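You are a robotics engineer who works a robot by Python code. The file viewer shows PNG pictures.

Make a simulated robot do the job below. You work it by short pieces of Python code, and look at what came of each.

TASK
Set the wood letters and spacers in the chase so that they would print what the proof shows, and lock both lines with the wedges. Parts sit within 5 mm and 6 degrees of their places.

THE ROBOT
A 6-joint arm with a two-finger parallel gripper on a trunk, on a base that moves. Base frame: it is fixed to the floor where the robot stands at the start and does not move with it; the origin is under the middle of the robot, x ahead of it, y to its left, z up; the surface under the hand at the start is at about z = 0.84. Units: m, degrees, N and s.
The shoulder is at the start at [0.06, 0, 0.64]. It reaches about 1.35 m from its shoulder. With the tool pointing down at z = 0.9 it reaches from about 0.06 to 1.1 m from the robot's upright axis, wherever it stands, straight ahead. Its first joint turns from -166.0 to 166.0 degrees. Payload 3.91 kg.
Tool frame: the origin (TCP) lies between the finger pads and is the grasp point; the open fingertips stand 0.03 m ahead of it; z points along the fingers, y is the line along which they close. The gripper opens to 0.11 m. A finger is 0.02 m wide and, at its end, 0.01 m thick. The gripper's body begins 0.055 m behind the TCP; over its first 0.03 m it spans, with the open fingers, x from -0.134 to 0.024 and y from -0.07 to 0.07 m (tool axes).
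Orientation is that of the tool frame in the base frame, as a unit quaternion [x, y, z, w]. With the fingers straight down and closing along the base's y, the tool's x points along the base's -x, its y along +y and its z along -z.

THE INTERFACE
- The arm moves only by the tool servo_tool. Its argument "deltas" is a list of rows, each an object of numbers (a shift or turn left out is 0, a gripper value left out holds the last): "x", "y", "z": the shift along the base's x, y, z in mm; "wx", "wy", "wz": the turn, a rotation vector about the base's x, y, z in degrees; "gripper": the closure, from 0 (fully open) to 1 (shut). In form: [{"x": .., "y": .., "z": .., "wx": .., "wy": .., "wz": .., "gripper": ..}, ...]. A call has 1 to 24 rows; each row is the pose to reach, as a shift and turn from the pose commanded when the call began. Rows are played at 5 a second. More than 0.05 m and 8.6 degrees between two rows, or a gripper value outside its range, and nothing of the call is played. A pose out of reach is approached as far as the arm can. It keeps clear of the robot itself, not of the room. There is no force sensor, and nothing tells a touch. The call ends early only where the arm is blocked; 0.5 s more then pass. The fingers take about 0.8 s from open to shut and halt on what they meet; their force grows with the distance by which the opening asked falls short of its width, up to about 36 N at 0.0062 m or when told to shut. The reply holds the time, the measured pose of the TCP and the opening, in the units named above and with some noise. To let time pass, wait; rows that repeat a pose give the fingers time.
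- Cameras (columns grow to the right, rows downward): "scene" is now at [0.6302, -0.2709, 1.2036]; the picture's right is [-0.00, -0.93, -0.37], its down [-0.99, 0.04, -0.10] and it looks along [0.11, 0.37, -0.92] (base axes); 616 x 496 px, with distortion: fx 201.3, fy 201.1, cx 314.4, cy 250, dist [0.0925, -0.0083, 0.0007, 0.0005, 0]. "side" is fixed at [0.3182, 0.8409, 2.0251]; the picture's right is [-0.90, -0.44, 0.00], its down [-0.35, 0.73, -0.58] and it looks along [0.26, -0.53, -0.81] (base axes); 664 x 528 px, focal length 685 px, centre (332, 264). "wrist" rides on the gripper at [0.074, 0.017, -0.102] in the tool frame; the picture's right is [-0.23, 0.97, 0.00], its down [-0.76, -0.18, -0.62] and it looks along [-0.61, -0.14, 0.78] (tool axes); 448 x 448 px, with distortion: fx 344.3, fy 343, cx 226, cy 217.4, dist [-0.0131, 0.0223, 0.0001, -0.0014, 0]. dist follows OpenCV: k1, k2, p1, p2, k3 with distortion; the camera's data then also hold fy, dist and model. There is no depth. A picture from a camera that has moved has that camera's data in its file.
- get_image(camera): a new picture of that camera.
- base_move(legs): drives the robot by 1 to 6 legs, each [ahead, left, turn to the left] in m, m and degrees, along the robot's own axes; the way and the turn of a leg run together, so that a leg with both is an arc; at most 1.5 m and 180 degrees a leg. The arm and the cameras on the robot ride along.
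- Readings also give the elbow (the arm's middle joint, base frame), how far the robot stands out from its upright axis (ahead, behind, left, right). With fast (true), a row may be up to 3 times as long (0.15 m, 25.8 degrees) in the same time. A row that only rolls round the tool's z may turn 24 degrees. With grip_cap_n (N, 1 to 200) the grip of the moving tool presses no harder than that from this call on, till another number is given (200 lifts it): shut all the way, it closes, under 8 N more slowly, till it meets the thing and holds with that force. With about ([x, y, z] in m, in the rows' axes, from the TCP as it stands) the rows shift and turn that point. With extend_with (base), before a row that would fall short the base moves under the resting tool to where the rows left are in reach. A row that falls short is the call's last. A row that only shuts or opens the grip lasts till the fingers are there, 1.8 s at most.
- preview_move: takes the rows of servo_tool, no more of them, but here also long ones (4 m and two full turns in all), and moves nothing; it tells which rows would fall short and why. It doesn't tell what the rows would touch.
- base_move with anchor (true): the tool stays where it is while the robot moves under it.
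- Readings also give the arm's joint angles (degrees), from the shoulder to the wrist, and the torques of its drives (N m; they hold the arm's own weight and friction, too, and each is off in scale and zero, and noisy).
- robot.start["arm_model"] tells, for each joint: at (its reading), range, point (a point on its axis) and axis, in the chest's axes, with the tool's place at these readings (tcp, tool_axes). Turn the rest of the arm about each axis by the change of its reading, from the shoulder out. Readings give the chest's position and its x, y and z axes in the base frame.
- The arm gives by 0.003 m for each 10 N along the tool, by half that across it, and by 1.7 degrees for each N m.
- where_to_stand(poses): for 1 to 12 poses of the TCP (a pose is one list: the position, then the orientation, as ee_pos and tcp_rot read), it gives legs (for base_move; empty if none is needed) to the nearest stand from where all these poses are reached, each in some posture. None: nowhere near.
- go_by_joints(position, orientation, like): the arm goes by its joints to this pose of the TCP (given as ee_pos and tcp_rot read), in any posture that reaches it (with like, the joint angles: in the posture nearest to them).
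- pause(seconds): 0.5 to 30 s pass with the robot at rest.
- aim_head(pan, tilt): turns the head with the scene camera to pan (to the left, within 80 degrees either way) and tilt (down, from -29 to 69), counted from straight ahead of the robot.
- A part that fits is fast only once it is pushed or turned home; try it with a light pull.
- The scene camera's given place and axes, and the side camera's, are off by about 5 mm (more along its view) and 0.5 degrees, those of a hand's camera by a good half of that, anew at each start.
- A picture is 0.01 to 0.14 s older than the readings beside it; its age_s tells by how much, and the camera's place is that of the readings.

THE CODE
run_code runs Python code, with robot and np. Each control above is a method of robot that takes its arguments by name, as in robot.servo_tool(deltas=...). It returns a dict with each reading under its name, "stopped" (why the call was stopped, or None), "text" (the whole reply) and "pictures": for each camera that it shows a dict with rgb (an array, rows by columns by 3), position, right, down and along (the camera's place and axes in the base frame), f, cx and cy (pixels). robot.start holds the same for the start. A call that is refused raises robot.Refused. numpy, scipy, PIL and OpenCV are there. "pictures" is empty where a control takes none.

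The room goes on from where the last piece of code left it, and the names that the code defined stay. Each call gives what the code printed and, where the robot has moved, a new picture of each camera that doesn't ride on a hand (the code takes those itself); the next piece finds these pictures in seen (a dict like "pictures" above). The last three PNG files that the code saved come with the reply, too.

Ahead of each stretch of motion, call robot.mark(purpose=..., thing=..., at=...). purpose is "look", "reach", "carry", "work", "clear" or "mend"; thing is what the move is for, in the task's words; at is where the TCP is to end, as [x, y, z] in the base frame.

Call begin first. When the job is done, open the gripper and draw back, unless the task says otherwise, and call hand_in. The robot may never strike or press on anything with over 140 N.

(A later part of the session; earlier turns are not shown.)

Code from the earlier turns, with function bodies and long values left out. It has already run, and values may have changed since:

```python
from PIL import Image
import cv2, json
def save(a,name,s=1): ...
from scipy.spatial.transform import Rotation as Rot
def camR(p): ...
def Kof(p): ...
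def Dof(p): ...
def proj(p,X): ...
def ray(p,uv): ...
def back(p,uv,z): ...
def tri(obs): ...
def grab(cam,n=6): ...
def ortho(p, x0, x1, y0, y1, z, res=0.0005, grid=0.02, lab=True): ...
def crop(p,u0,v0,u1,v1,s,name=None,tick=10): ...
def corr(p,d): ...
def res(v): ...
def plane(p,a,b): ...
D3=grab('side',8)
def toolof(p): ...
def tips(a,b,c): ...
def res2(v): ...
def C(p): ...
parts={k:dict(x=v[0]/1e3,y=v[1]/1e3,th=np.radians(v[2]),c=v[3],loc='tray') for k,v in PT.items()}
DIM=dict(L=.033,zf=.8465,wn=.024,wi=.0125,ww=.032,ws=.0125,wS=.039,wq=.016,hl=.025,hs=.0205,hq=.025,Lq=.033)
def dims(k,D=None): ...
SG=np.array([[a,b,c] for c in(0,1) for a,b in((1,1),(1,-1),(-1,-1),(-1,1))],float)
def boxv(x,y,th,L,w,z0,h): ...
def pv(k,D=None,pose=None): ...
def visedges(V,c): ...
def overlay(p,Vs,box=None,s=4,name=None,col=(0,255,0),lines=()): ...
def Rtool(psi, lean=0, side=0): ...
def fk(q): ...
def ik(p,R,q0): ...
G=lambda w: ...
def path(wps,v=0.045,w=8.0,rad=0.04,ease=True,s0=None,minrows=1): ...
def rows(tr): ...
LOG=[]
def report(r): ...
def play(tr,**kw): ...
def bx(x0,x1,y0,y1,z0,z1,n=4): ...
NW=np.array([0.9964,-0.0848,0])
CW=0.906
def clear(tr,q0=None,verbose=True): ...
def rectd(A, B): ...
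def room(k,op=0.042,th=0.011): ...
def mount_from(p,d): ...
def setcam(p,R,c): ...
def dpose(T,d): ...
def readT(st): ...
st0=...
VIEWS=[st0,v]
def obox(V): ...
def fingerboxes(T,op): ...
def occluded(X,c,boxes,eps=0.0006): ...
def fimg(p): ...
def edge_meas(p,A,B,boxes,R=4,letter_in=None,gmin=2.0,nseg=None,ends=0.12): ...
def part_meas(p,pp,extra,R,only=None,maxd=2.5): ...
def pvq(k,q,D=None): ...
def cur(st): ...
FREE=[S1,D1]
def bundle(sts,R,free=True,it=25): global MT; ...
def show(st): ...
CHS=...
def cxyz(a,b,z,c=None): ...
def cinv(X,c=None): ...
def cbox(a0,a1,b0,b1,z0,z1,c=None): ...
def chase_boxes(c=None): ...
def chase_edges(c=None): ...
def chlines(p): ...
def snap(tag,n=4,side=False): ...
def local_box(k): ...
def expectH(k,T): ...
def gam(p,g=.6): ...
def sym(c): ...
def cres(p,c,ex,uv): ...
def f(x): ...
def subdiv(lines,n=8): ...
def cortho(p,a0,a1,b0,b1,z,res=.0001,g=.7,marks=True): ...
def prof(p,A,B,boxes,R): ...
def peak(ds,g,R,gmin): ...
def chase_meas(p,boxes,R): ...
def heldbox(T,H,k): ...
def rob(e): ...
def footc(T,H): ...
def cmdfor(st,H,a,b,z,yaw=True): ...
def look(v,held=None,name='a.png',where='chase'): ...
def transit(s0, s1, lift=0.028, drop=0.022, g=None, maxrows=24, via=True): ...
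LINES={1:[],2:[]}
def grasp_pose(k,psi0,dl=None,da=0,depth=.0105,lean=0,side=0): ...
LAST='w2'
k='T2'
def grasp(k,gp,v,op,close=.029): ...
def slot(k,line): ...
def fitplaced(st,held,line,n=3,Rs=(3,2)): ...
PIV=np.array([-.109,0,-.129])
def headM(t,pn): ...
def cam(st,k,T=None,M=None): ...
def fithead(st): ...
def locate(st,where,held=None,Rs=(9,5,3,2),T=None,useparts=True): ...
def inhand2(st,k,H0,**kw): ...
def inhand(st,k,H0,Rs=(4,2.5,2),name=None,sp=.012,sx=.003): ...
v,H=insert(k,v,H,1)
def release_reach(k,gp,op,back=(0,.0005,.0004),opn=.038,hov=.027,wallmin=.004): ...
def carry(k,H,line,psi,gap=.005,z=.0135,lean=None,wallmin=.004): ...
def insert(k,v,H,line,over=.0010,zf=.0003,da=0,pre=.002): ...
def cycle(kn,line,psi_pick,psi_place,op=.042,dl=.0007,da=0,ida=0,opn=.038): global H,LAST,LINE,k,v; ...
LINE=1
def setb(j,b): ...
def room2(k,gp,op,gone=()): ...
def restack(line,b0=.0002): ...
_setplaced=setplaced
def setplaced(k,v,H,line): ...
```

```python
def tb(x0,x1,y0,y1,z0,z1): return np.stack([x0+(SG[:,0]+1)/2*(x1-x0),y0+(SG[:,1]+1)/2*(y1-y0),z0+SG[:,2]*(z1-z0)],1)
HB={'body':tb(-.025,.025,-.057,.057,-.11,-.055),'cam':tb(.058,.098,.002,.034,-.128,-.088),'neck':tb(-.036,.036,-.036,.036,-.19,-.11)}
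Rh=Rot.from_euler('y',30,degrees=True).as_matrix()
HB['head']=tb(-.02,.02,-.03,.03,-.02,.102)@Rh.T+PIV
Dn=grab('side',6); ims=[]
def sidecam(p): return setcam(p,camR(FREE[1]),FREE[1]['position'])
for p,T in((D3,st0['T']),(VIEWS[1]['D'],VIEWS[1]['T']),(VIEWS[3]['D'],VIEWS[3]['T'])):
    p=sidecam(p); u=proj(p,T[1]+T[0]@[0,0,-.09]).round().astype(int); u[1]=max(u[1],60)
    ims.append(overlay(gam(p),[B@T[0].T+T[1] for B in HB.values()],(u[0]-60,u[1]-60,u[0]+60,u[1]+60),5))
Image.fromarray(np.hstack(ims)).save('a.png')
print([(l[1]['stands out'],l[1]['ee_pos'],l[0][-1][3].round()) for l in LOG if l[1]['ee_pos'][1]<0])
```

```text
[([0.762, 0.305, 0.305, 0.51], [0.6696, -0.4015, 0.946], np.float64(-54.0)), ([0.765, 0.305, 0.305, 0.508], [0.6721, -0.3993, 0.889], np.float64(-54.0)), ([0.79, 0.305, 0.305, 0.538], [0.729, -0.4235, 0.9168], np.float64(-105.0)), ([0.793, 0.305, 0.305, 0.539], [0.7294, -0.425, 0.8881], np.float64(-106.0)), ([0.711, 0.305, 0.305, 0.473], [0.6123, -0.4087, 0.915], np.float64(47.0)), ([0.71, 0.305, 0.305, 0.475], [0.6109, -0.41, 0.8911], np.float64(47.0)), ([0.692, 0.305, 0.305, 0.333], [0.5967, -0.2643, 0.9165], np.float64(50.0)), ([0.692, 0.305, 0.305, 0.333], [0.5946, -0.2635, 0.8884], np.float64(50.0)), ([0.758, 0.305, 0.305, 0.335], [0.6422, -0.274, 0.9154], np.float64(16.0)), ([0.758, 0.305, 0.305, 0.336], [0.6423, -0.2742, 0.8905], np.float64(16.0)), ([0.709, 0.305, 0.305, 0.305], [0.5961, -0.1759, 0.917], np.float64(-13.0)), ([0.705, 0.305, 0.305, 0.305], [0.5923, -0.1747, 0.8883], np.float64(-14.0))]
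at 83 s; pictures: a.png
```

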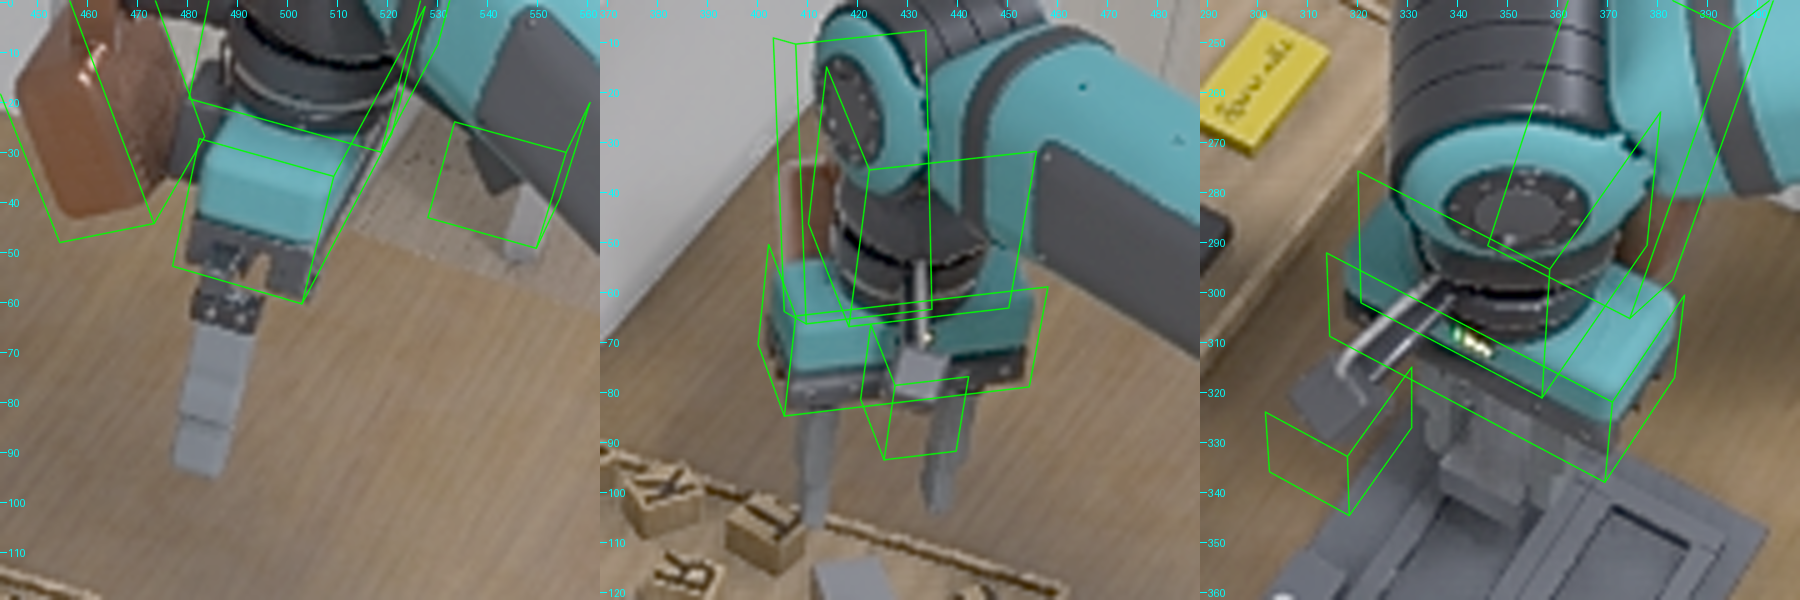

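```python
HAND={'body':bx(-.026,.026,-.058,.058,-.115,-.053),'head':np.r_[bx(-.026,.026,-.035,.035,.02,.082)@Rh.T+PIV,bx(-.13,-.04,-.02,.02,-.19,-.12)],'cam':bx(.055,.092,0,.034,-.13,-.088),'neck':bx(-.038,.038,-.038,.038,-.21,-.115),'fing':bx(-.012,.012,-.042,.042,-.055,.0)}
st=[s for s in VIEWS if s['tag']=='hover T2'][0]; p=cam(st,'S')
crop(p,0,170,300,496,4,'a.png',tick=20)
print(back(FREE[0],[(109,165),(614,71)],.845),back(FREE[1],[(77,408),(418.5,14)],.845))
def wallgap(gp):
    R=Rtool(*gp[3:6]); q=ik(gp[:3],R,[25,25,0,75,0,80,np.degrees(np.arctan2(gp[1],gp[0]))-gp[3]]); pts,ax=fk(q)[2:]
    o={k:round(float((CW-(Hh@R.T+gp[:3])@NW).min())*1e3) for k,Hh in HAND.items()}
    o['wrist']=round(float(CW-pts[5]@NW-.045-.05*abs(ax[5]@NW))*1e3); return o,q.round()
for kk,ps,le,sd in(('U',-34,-28,0),('U',146,10,0),('P',-2,0,0),('P',-2,-8,0),('H2',68,0,0),('H2',-112,0,0),('I2',-28,-40,0),('I2',152,25,0),('C',73,0,0),('C',-107,0,0),('K',-42,-20,0),('K',138,0,0),('n2',78,0,0),('n2',-102,0,0),('n2',78,0,-10),('n2',78,0,10),('O',60,0,0),('O',-120,0,0)):
    gp=grasp_pose(kk,ps,lean=le,side=sd); print(kk,gp[3:].round(),*wallgap(gp))
```

```text
[[ 0.9597  0.5477  0.845 ]
 [ 0.8695 -0.503   0.845 ]] [[ 0.9622  0.5634  0.845 ]
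 [ 0.8417 -0.8283  0.845 ]]
U [-31. -28.   0.] {'body': 63, 'head': 17, 'cam': 153, 'neck': 89, 'fing': 59, 'wrist': 115} [23. 13.  0. 97. -6. 43. 12.]
U [149.  10.   0.] {'body': 39, 'head': 115, 'cam': 12, 'neck': 47, 'fing': 50, 'wrist': 51} [  24.   19.    0.   86.   -1.   65. -172.]
P [-3.  0.  0.] {'body': 102, 'head': -1, 'cam': 184, 'neck': 90, 'fing': 116, 'wrist': 70} [ 22.  16.   0.  89.   0.  75. -18.]
P [-3. -8.  0.] {'body': 114, 'head': 21, 'cam': 200, 'neck': 111, 'fing': 121, 'wrist': 101} [ 23.  13.   0.  93.   3.  66. -20.]
H2 [69.  0.  0.] {'body': 16, 'head': 12, 'cam': 94, 'neck': 32, 'fing': 35, 'wrist': 27} [ 13.  19.   0.  86.   0.  76. -82.]
H2 [-111.    0.    0.] {'body': 16, 'head': 57, 'cam': 21, 'neck': 32, 'fing': 35, 'wrist': 27} [13. 19.  0. 86.  0. 76. 98.]
I2 [-29. -40.   0.] {'body': 53, 'head': 12, 'cam': 140, 'neck': 89, 'fing': 38, 'wrist': 119} [29. 15.  0. 96.  0. 28. -1.]
I2 [151.  25.   0.] {'body': 33, 'head': 109, 'cam': 15, 'neck': 55, 'fing': 31, 'wrist': 71} [  29.   19.    0.   87.    0.   49. -180.]
C [70.  0.  0.] {'body': 45, 'head': 42, 'cam': 122, 'neck': 61, 'fing': 64, 'wrist': 53} [ 16.  17.   0.  89.   0.  75. -86.]
C [-110.    0.    0.] {'body': 45, 'head': 85, 'cam': 51, 'neck': 61, 'fing': 64, 'wrist': 53} [16. 17.  0. 89.  0. 75. 94.]
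K [-40. -20.   0.] {'body': 58, 'head': 11, 'cam': 144, 'neck': 78, 'fing': 63, 'wrist': 89} [29. 18.  0. 89. -5. 54. 13.]
K [140.   0.   0.] {'body': 34, 'head': 105, 'cam': 13, 'neck': 35, 'fing': 54, 'wrist': 22} [  30.   25.    0.   76.    0.   79. -170.]
n2 [76.  0.  0.] {'body': -7, 'head': 1, 'cam': 62, 'neck': 11, 'fing': 11, 'wrist': -9} [  26.   26.    0.   74.    0.   79. -103.]
n2 [-104.    0.    0.] {'body': -7, 'head': 26, 'cam': 6, 'neck': 11, 'fing': 11, 'wrist': -9} [26. 26.  0. 74.  0. 79. 77.]
n2 [ 76.   0. -10.] {'body': -31, 'head': -23, 'cam': 35, 'neck': -30, 'fing': -3, 'wrist': -49} [  26.   31.    0.   68.   -2.   91. -102.]
n2 [76.  0. 10.] {'body': 8, 'head': 19, 'cam': 83, 'neck': 36, 'fing': 16, 'wrist': 30} [  27.   22.    0.   81.    2.   67. -104.]
O [58.  0.  0.] {'body': 22, 'head': -1, 'cam': 111, 'neck': 35, 'fing': 43, 'wrist': 28} [ 19.  20.   0.  84.   0.  76. -77.]
O [-122.    0.    0.] {'body': 22, 'head': 76, 'cam': 13, 'neck': 35, 'fing': 43, 'wrist': 28} [ 19.  20.   0.  84.   0.  76. 103.]
at 83 s; pictures: a.png
```

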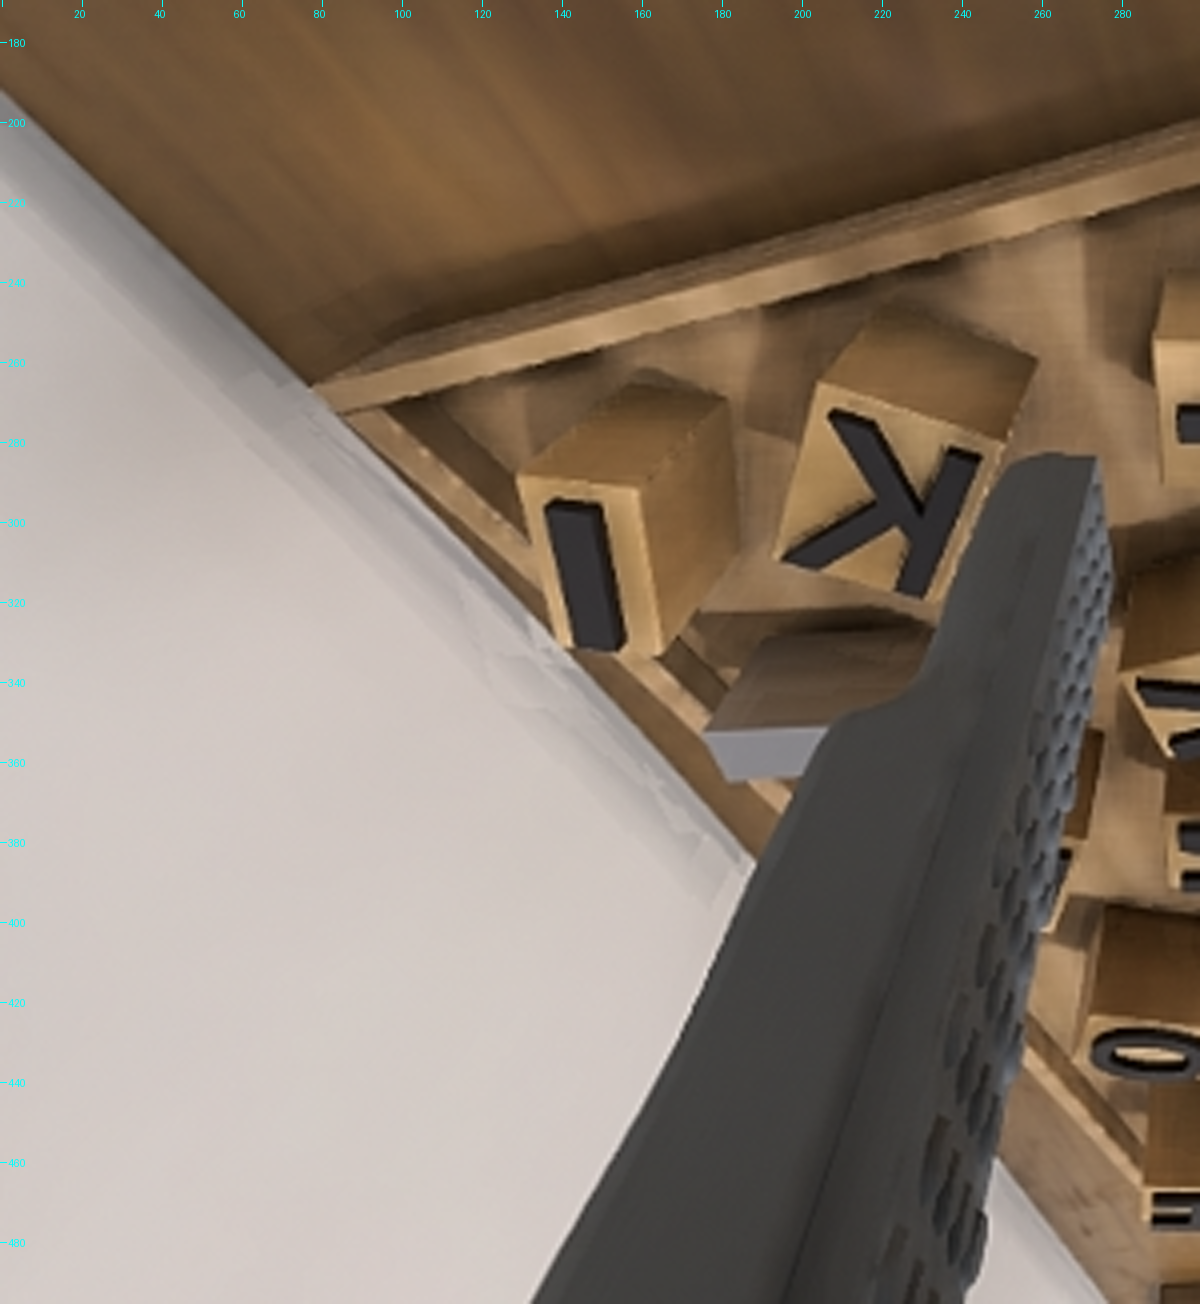

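```python
CW=.908
def goto(kn,line,psi_pick,op=.042,dl=.0007,da=0,opn=.038,lean=0,side=0,depth=None,hov=.027):
    global v,k,LAST,LINE,gp,OP
    setplaced(k,v,H,LINE); LAST=k; k=kn; LINE=line; OP=op
    depth=depth or .0105+.01*abs(np.sin(np.radians(lean)))-(.0004 if lean else 0)
    gp=grasp_pose(k,psi_pick,dl=dl,da=da,lean=lean,side=side,depth=depth); print(k,room2(k,gp,op),gp)
    v=release_reach(k,gp,op,opn=opn,hov=hov)
OFFT=np.array([-2.,-.5,2.2])/1e3
goto('U',1,-34,op=.043,dl=.0035,opn=.0375,lean=-28)
```

```text
placed n1 b 131.1 stack 131.5
U [(20.2, 'O', 4.8), (7.4, 'n2', 4.8)] [  0.7967  -0.3262   0.8904 -31.4259 -28.       0.    ]
19 rows {'wall body': 0.06, 'card hand': 0.121, 'low': 0.035, 'wall head': 0.014, 'wall cam': 0.15, 'wall neck': 0.086, 'wall fing': 0.056, 'card fing': 0.103, 'card arm': 0.079, 'wall wrist': 0.111} j7 11.0 129.0 j5 -15.0 0.0 j6 46.0 78.0
t 83.9 pos [0.5843, 0.346, 0.8872] err mm [-2.1 -0.3  0.8] rot err [-0.16  0.01  0.08] open 0.0371 stopped None q [-33.6, 4.5, 0.0, 104.3, -0.1, 71.2, 129.2] tq [0.32, -29.72, -0.41, -20.37, -0.22, 0.18, -0.03]
t 89.0 pos [0.7959, -0.3238, 0.9167] err mm [-2.8  1.9  1.5] rot err [ 0.12  0.18 -0.03] open 0.0431 stopped None q [22.7, 11.9, 0.0, 94.3, -5.8, 46.1, 11.6] tq [-0.05, -38.5, -0.98, -20.42, -0.27, -0.6, -0.04]
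located n {'S': 115, 'W': 66} rms 0.57 sd mm [0.09 0.09 0.07] | hover U vis [ 0.795  -0.3255  0.9177] vis-cmd [-3.7  0.2  2.6] vis-ee [-0.9 -1.7  1. ] rot-cmd [-0.08  0.04  0.09]
at 89 s; pictures: scene, side, c.png
```

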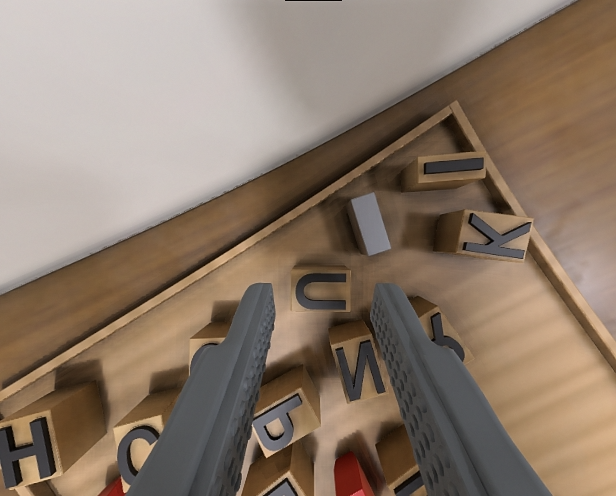

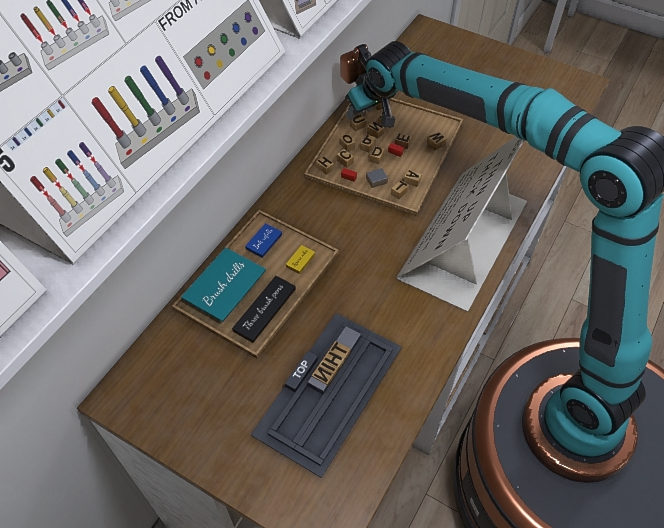

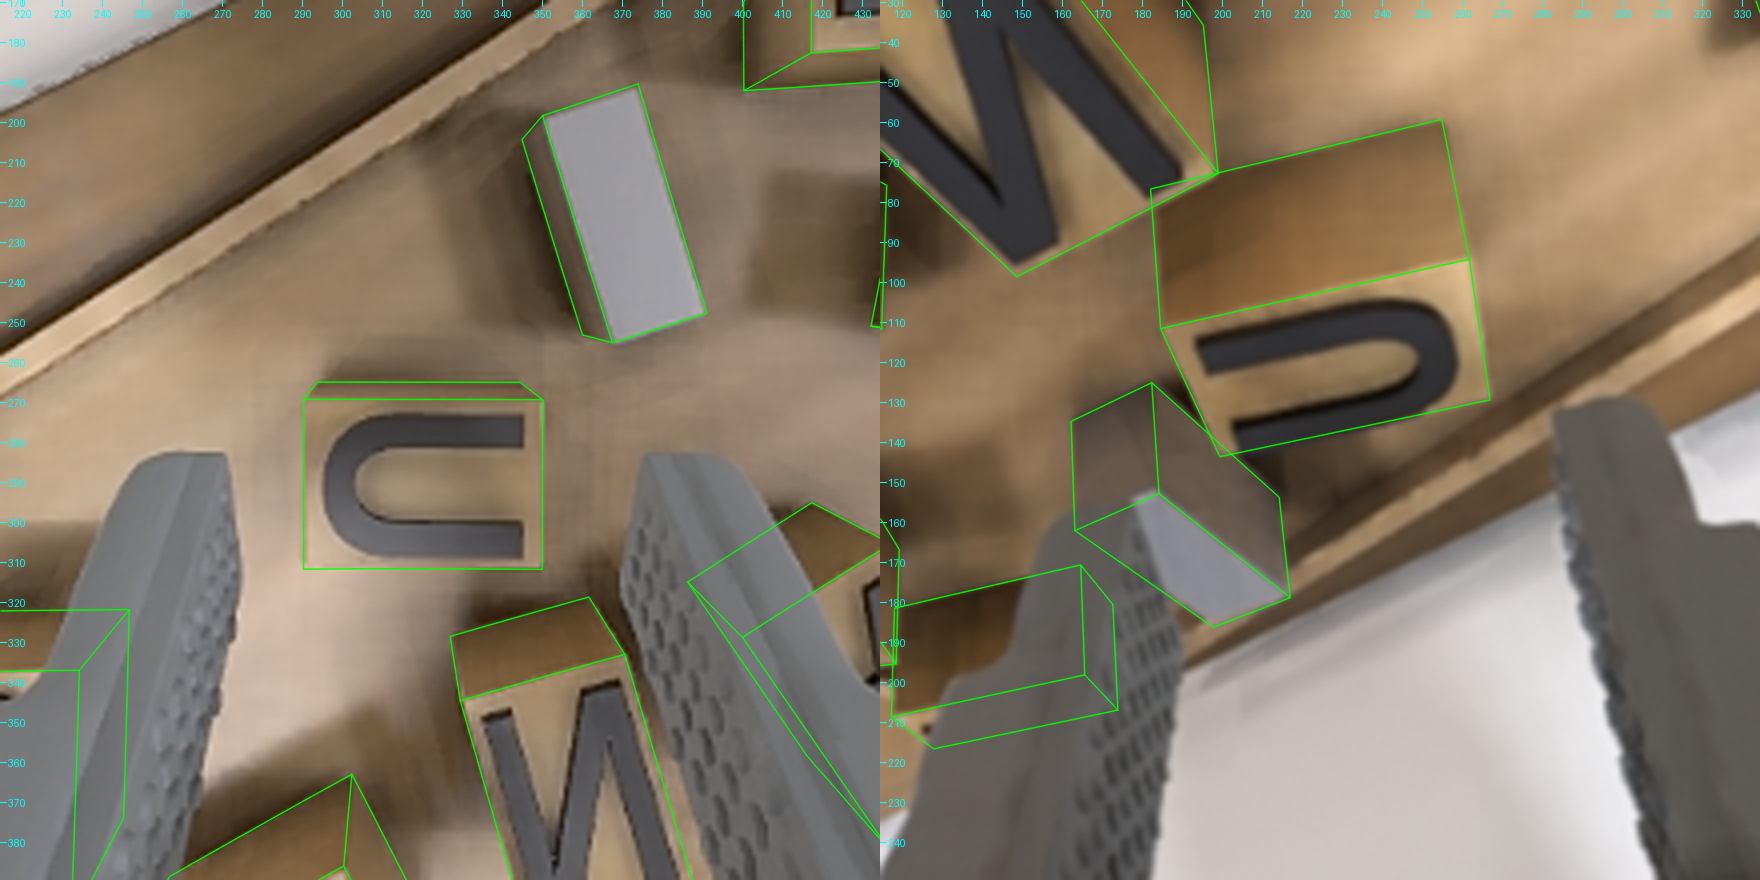

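```python
v,H=grasp(k,gp,v,OP); assert .031<v['open']<.035
print(v['r']['stands out'])
OFFC=np.array([-4.5,-1.,1.])/1e3
v,H=carry(k,H,LINE,84.4,gap=.006)
```

```text
t 90.9 pos [0.7983, -0.3254, 0.8894] err mm [-2.1  1.   1.6] rot err [-0.05 -0.    0.05] open 0.0327 stopped None q [22.8, 12.6, 0.0, 96.4, -6.0, 43.1, 12.0] tq [0.62, -40.13, -0.55, -20.91, -0.26, -0.59, -0.14]
in hand U n 32 rms 0.74 foot mm [ 9.92  0.37 40.55] turn deg [ 0.02 28.39 -0.01]
[0.861, 0.305, 0.305, 0.384]
19 rows {'wall body': 0.058, 'card hand': 0.069, 'low': 0.022, 'wall head': 0.013, 'wall cam': 0.148, 'wall neck': 0.084, 'wall fing': 0.054, 'card fing': 0.142, 'card arm': 0.06, 'wall wrist': 0.109} j7 -71.0 12.0 j5 -6.0 28.0 j6 45.0 60.0
t 96.1 pos [0.5855, 0.3557, 0.9011] err mm [-2.4 -0.6  1.3] rot err [-0.23  0.32  0.01] open 0.0327 stopped None q [-26.7, 0.1, 0.0, 110.4, 28.1, 57.1, -70.6] tq [-0.53, -26.39, -0.97, -20.41, 0.62, -0.05, -0.13]
in hand U n 24 rms 0.46 foot mm [10.18 -0.02 40.97] turn deg [ 0.01 28.09 -0.  ]
located n {'S': 55, 'W': 30} rms 0.64 sd mm [0.1  0.12 0.09] | hover chase U vis [0.5829 0.3528 0.9003] vis-cmd [-5.  -3.6  0.4] vis-ee [-2.6 -2.9 -0.8] rot-cmd [-0.07  0.23 -0.16]
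foot a,b,z [ 27.65 153.53  12.42] turn [-0.19  0.22 -0.16]
slot [ 27.6  150.22]
at 96 s; pictures: scene, side, a.png, c.png
```

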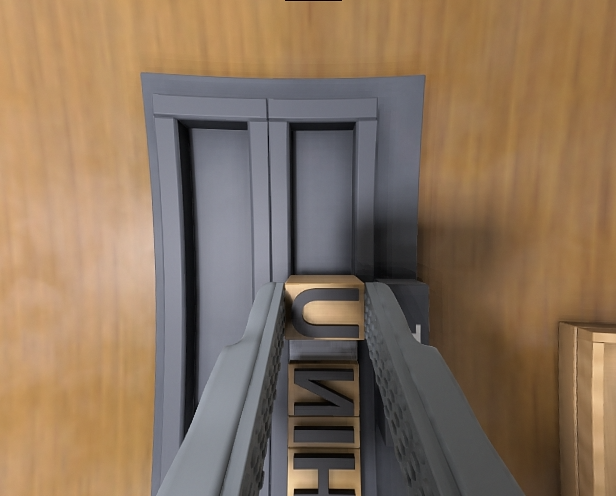

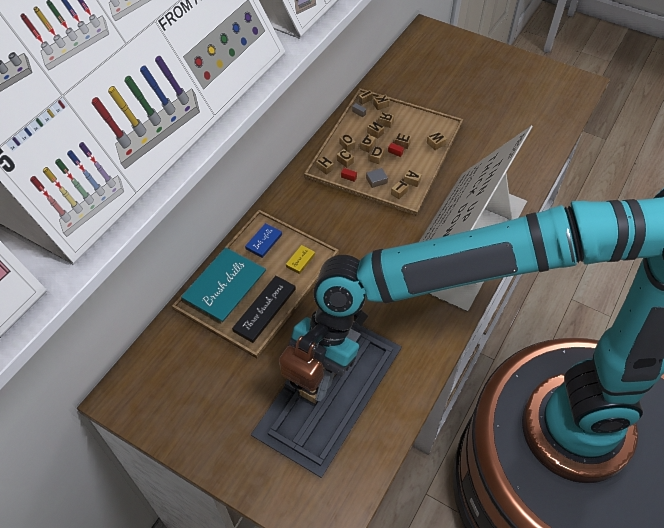

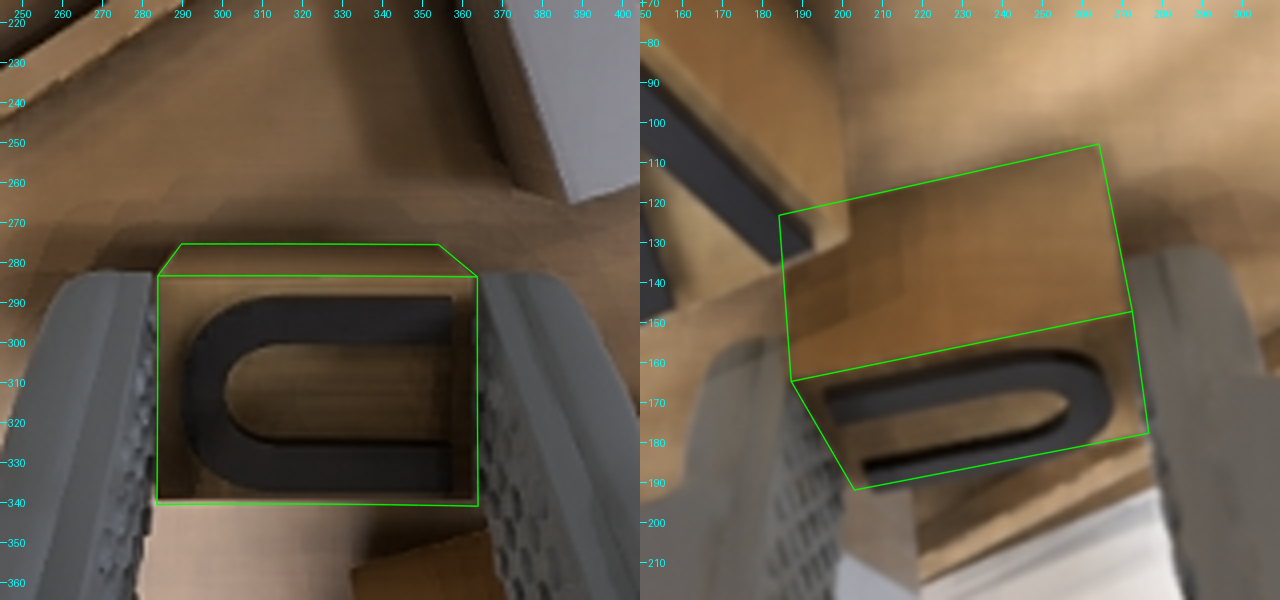

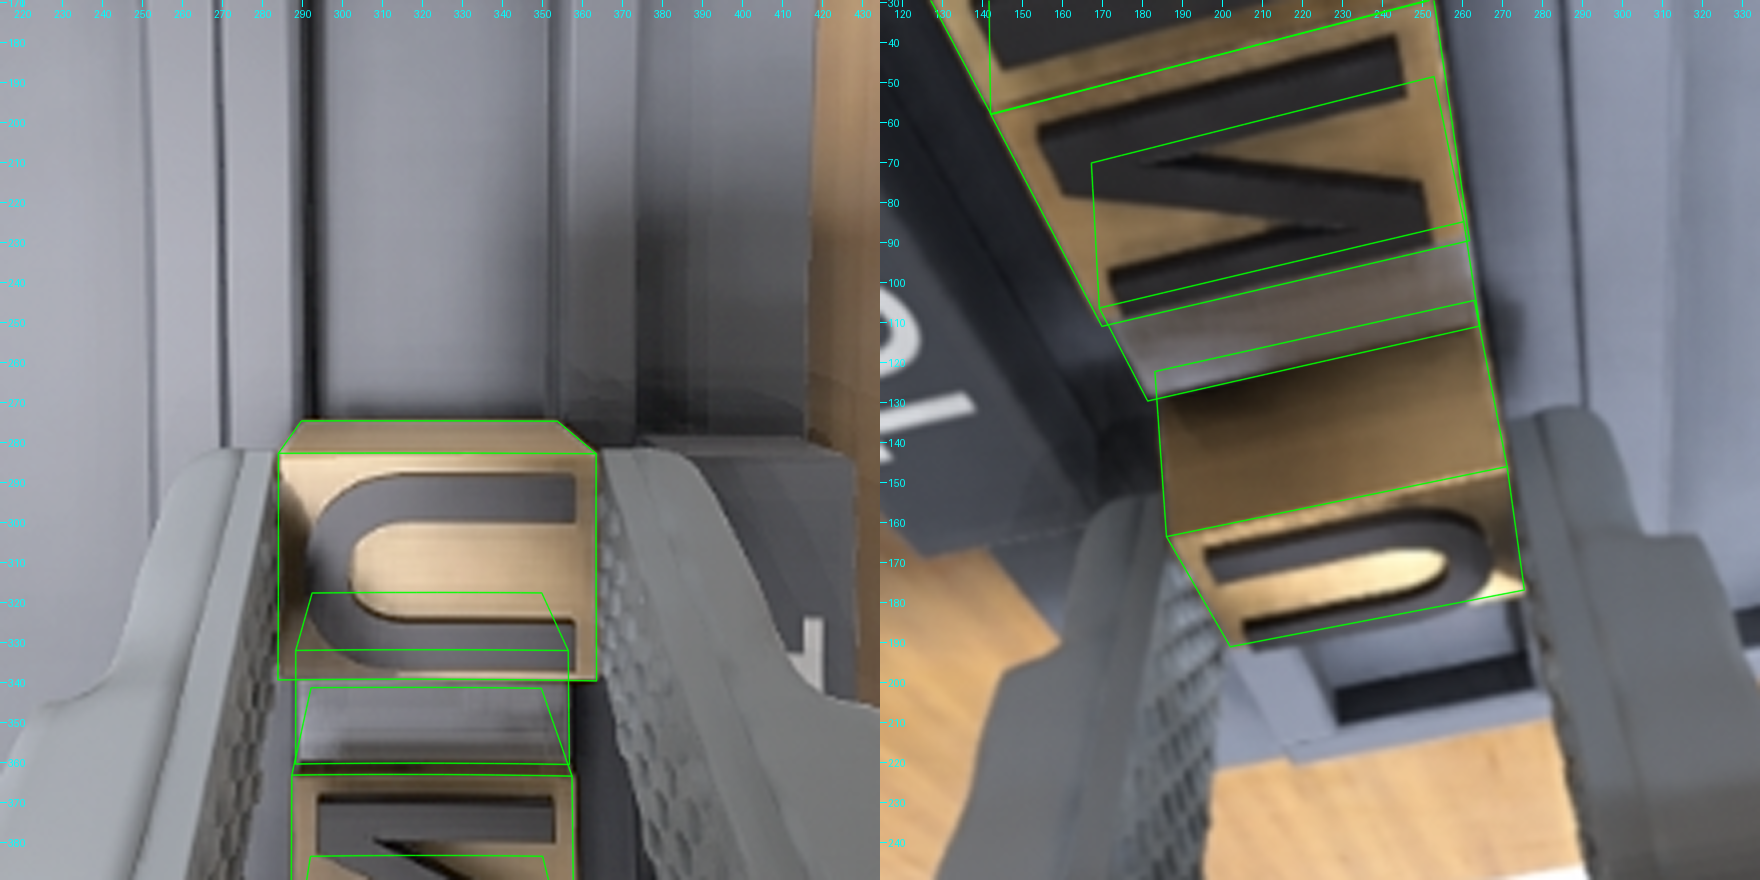

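```python
vU=v
v,H=insert(k,v,H,LINE,da=-.0002,pre=.0017)
Image.fromarray(np.hstack([cortho(cam(s,'S'),-.06,.06,.215,.275,CHS['hr']) for s in(vU,v)])).save('a.png')
```

```text
t 97.3 pos [0.585, 0.3519, 0.8892] err mm [-2.2  0.5  1.5] rot err [-0.23  0.16 -0.19] open 0.0327 stopped None q [-26.4, 0.2, 0.0, 111.6, 28.6, 56.1, -71.6] tq [1.55, -26.28, -0.06, -19.3, 0.39, -0.01, -0.16]
in hand U n 17 rms 0.35 foot mm [10.06 -0.07 41.14] turn deg [ 0. 28. -0.]
located n {'S': 52, 'W': 29} rms 0.61 sd mm [0.08 0.11 0.07] | home U vis [0.5826 0.3491 0.889 ] vis-cmd [-4.6 -2.2  1.2] vis-ee [-2.4 -2.8 -0.2] rot-cmd [-0.06  0.23 -0.26]
foot a,b,z [ 27.65 150.08   1.02] turn [-0.09  0.22 -0.1 ]
slot [ 27.4  150.22]
at 97 s; pictures: scene, side, b.png, a.png
```

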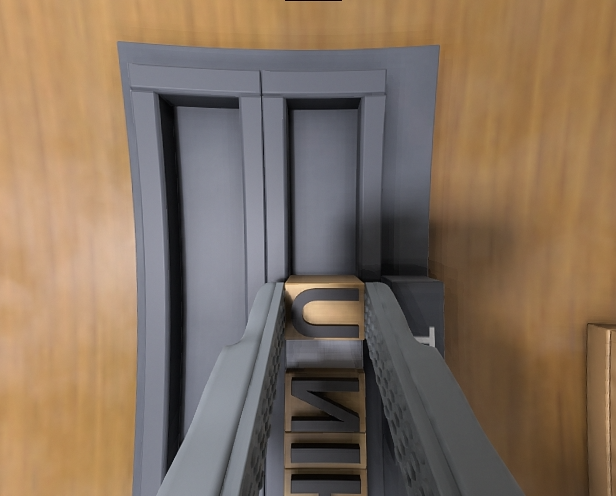

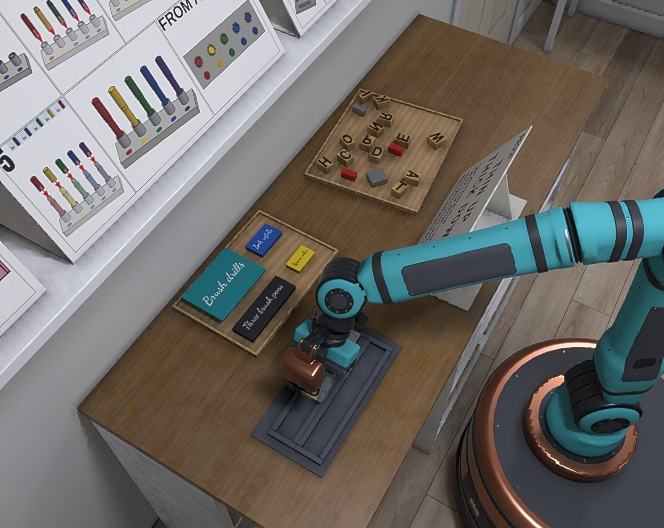

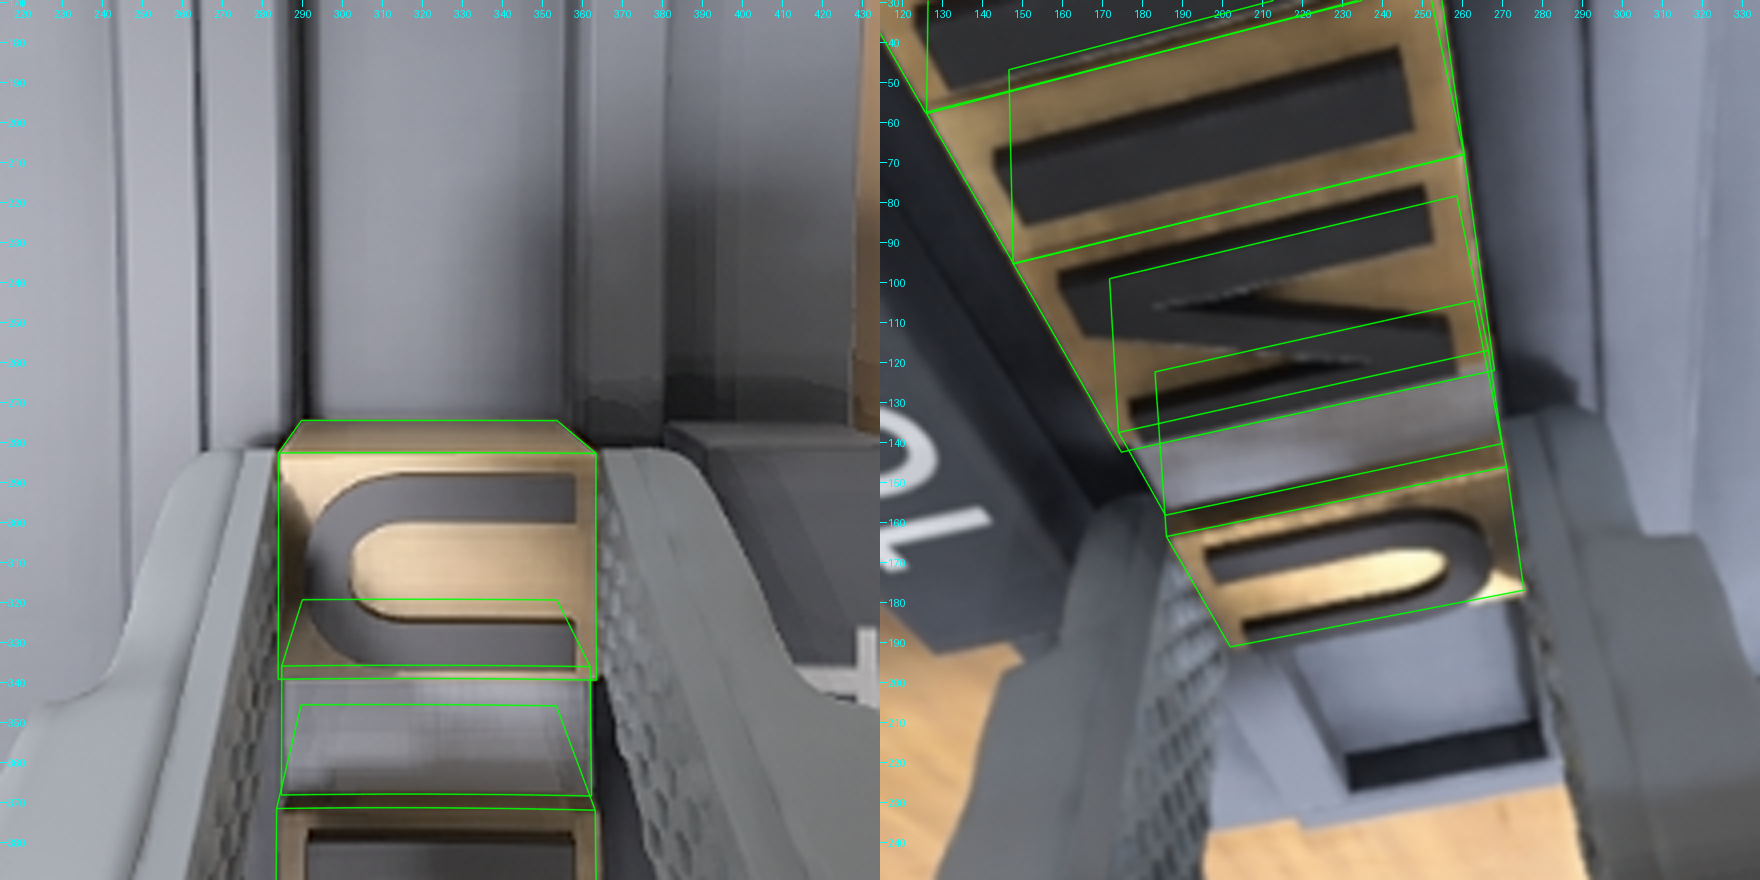

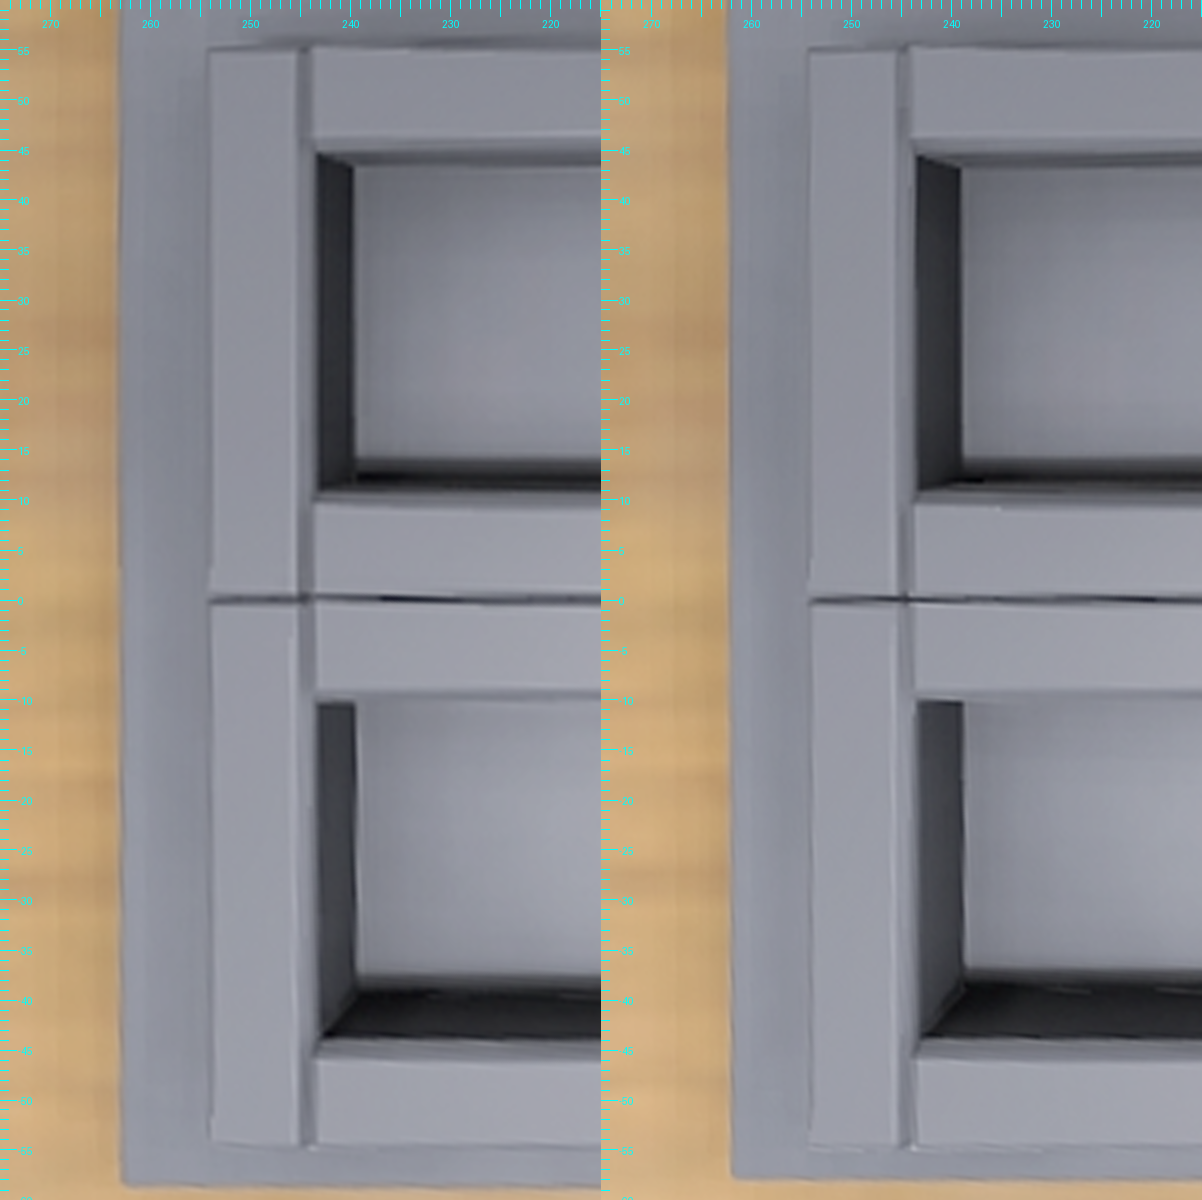

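```python
ims=[]
for st in VIEWS:
    if st['T'][1][1]>0: continue
    if st['tag'].startswith('grip') and st['tag']!='grip w2':
        continue
    for c in'SW':
        p=cam(st,c)
        for j in('q1','q2'):
            V=pv(j); u=proj(p,V); d=np.linalg.norm(V.mean(0)-p['position'])
            if u.min()<3 or u[:,0].max()>p['rgb'].shape[1]-3 or u[:,1].max()>p['rgb'].shape[0]-3: continue
            if occluded(V,p['position'],fingerboxes(st['T'],st['open'])).mean()>.2 or np.ptp(u,axis=0).max()<35: continue
            m=u.mean(0); h=np.ptp(u,axis=0).max()*.65
            b=np.round([max(0,m[0]-h),max(0,m[1]-h),m[0]+h,m[1]+h]).astype(int)
            for ov in(0,1):
                im=overlay(gam(p,.8),[V] if ov else [],b,400/(2*h)); im=cv2.resize(im,(400,400)); cv2.putText(im,f"{st['tag']} {c} {j}",(10,390),0,.6,(255,255,255),1); ims.append(im)
print(len(ims))
while len(ims)%4: ims.append(ims[0]*0)
G_=np.vstack([np.hstack(ims[i:i+4]) for i in range(0,len(ims),4)])
Image.fromarray(G_[:1200]).save('a.png')
if len(G_)>1200: Image.fromarray(G_[1200:2400]).save('b.png')
```

```text
Traceback (most recent call last):
  File "code43", line 16, in <module>
    im=overlay(gam(p,.8),[V] if ov else [],b,400/(2*h)); im=cv2.resize(im,(400,400)); cv2.putText(im,f"{st['tag']} {c} {j}",(10,390),0,.6,(255,255,255),1); ims.append(im)
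  File "code11", line 28, in overlay
    u0,v0,u1,v1=box or (0,0,p['rgb'].shape[1],p['rgb'].shape[0])
                ^^^^^^^^^^^^^^^^^^^^^^^^^^^^^^^^^^^^^^^^^^^^^^^^
ValueError: The truth value of an array with more than one element is ambiguous. Use a.any() or a.all()
at 97 s; pictures: none, as the robot has not moved
```

```python
ims=[]
for st in VIEWS:
    if st['T'][1][1]>0: continue
    if st['tag'].startswith('grip') and st['tag']!='grip w2': locate(st,'tray') if st['tag'] in('grip N1',) else None
    for c in'SW':
        p=cam(st,c)
        for j in('q1','q2'):
            V=pv(j); u=proj(p,V)
            if u.min()<3 or u[:,0].max()>p['rgb'].shape[1]-3 or u[:,1].max()>p['rgb'].shape[0]-3: continue
            if occluded(V,p['position'],fingerboxes(st['T'],st['open'])).mean()>.2 or np.ptp(u,axis=0).max()<45: continue
            if st['tag'].startswith('grip') and st['tag'] not in('grip N1',): continue
            m=u.mean(0); h=np.ptp(u,axis=0).max()*.65
            b=tuple(np.round([max(0,m[0]-h),max(0,m[1]-h),m[0]+h,m[1]+h]).astype(int))
            for ov in(0,1):
                im=overlay(gam(p,.8),[V] if ov else [],b,400/(2*h)); im=cv2.resize(im,(400,400)); cv2.putText(im,f"{st['tag']} {c} {j}",(10,390),0,.6,(255,255,255),1); ims.append(im)
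print(len(ims))
while len(ims)%4: ims.append(ims[0]*0)
G_=np.vstack([np.hstack(ims[i:i+4]) for i in range(0,len(ims),4)])
Image.fromarray(G_[:1200]).save('a.png')
if len(G_)>1200: Image.fromarray(G_[1200:2400]).save('b.png')
```

```text
located n {'S': 75, 'W': 38} rms 0.67 sd mm [0.06 0.08 0.08] | grip N1 vis [ 0.6421 -0.2755  0.8902] vis-cmd [-2.2 -0.8  2.4] vis-ee [-0.2 -1.3 -0.3] rot-cmd [-0.19  0.13 -0.22]
8
at 97 s; pictures: a.png
```

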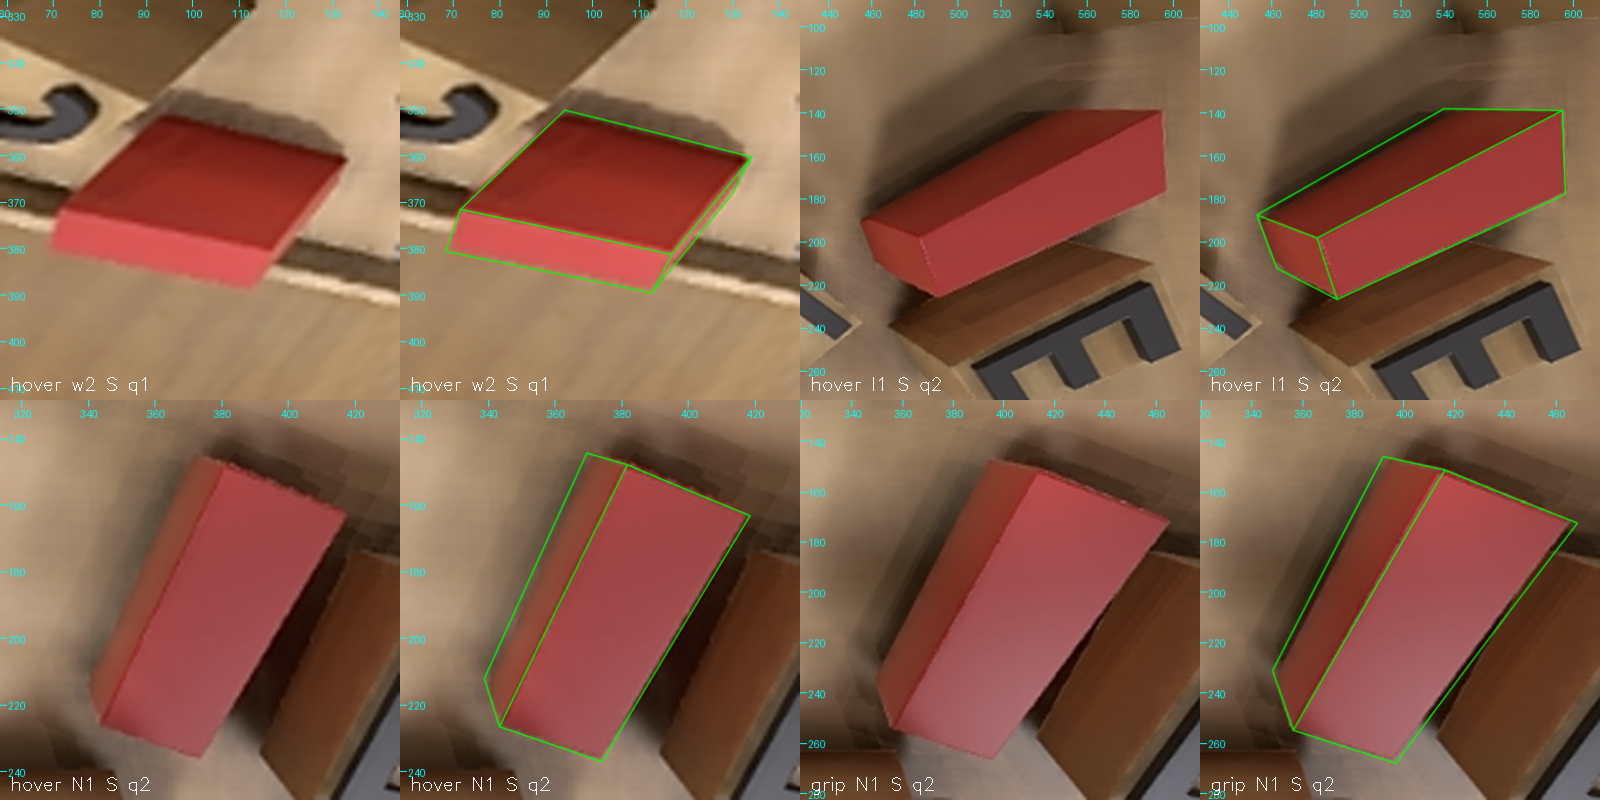

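```python
def finish(psi,gap=.0062,ida=0,**kw):
    global v,H,OFFC
    v,H=grasp(k,gp,v,OP); assert .031<v['open']<.035
    v,H=carry(k,H,LINE,psi,gap=gap,**kw)
    o=v['T'][1]-v['cmd'][:3]; OFFC=np.array([o[0],(o[1]+OFFC[1])/2,1e-3])
    v,H=insert(k,v,H,LINE,da=ida)
OFFT=np.array([-2.7,-.3,2.3])/1e3; OFFC=np.array([-4.8,-1.8,1.])/1e3
goto('P',1,-3,op=.041,dl=0,opn=.0378,lean=-7)
finish(-95.6)
```

```text
placed U b 150.1 stack 150.2
P [(13.8, 'O', 3.8), (4.0, 'N2', 3.8)] [ 0.7522 -0.2775  0.8902 -3.4302 -7.      0.    ]
17 rows {'wall body': 0.112, 'card hand': 0.077, 'low': 0.032, 'wall head': 0.017, 'wall cam': 0.198, 'wall neck': 0.108, 'wall fing': 0.119, 'card fing': 0.117, 'card arm': 0.07, 'wall wrist': 0.097} j7 -71.0 -20.0 j5 2.0 28.0 j6 58.0 71.0
t 98.3 pos [0.5843, 0.3513, 0.8894] err mm [-3.  -0.6  1.3] rot err [-0.23  0.32 -0.15] open 0.0379 stopped None q [-26.5, 0.1, 0.0, 111.6, 28.5, 56.2, -71.5] tq [1.1, -25.7, -0.3, -20.08, 0.52, -0.22, -0.11]
t 103.0 pos [0.7506, -0.2746, 0.9178] err mm [-4.3  2.6  2.9] rot err [-0.02  0.12 -0.01] open 0.0409 stopped None q [22.3, 12.4, 0.0, 91.3, 2.3, 69.6, -19.4] tq [-0.35, -38.85, -0.91, -20.29, -0.03, -0.29, -0.13]
located n {'S': 139, 'W': 103} rms 0.6 sd mm [0.07 0.07 0.05] | hover P vis [ 0.7496 -0.2765  0.9178] vis-cmd [-5.3  0.7  2.9] vis-ee [-1.  -1.9 -0. ] rot-cmd [-0.03 -0.05 -0.08]
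t 104.9 pos [0.7555, -0.278, 0.8893] err mm [-2.   0.3  2.1] rot err [ 0.11  0.34 -0.21] open 0.033 stopped None q [22.4, 13.5, 0.0, 92.8, 2.5, 67.1, -19.7] tq [-0.74, -38.61, -1.35, -20.21, 0.2, -0.2, -0.15]
in hand P n 31 rms 0.65 foot mm [ 2.86  0.17 40.26] turn deg [ 0.02  6.6  -0.01]
19 rows {'wall body': 0.109, 'card hand': 0.12, 'low': 0.026, 'wall head': 0.015, 'wall cam': 0.195, 'wall neck': 0.105, 'wall fing': 0.117, 'card fing': 0.103, 'card arm': 0.087, 'wall wrist': 0.095} j7 -20.0 135.0 j5 -7.0 2.0 j6 69.0 82.0
t 110.0 pos [0.5895, 0.3935, 0.9004] err mm [-1.7  0.2  0.7] rot err [0.03 0.31 0.07] open 0.033 stopped None q [-38.2, 8.8, 0.0, 97.8, -5.0, 78.2, 134.9] tq [0.52, -34.4, -1.3, -19.79, -0.41, 0.3, -0.18]
in hand P n 28 rms 0.61 foot mm [ 2.71  0.13 40.03] turn deg [0.02 6.85 0.01]
located n {'S': 50, 'W': 24} rms 0.5 sd mm [0.11 0.1  0.13] | hover chase P vis [0.5869 0.3913 0.9002] vis-cmd [-4.3 -2.   0.6] vis-ee [-2.6 -2.2 -0.2] rot-cmd [-0.09  0.16 -0.03]
foot a,b,z [ 27.92 179.81  13.31] turn [-0.25  0.16 -0.05]
slot [ 27.6  173.98]
t 111.2 pos [0.5888, 0.3866, 0.8878] err mm [-1.4  0.8  1.1] rot err [ 0.33 -0.19  0.05] open 0.033 stopped None q [-37.8, 8.4, 0.0, 99.5, -5.1, 76.4, 134.7] tq [1.55, -34.25, -0.35, -17.02, -0.11, 1.66, -0.03]
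in hand P n 23 rms 0.54 foot mm [ 2.93  0.03 40.05] turn deg [-0.    7.66  0.01]
located n {'S': 37, 'W': 19} rms 0.6 sd mm [0.12 0.1  0.2 ] | home P vis [0.5861 0.3848 0.8883] vis-cmd [-4.1 -1.   1.6] vis-ee [-2.7 -1.8  0.5] rot-cmd [ 0.25 -0.15  0.07]
foot a,b,z [ 27.88 173.78   1.27] turn [ 0.92 -0.13  0.1 ]
slot [ 27.6  173.98]
at 111 s; pictures: scene, side, a.png, c.png, b.png
```

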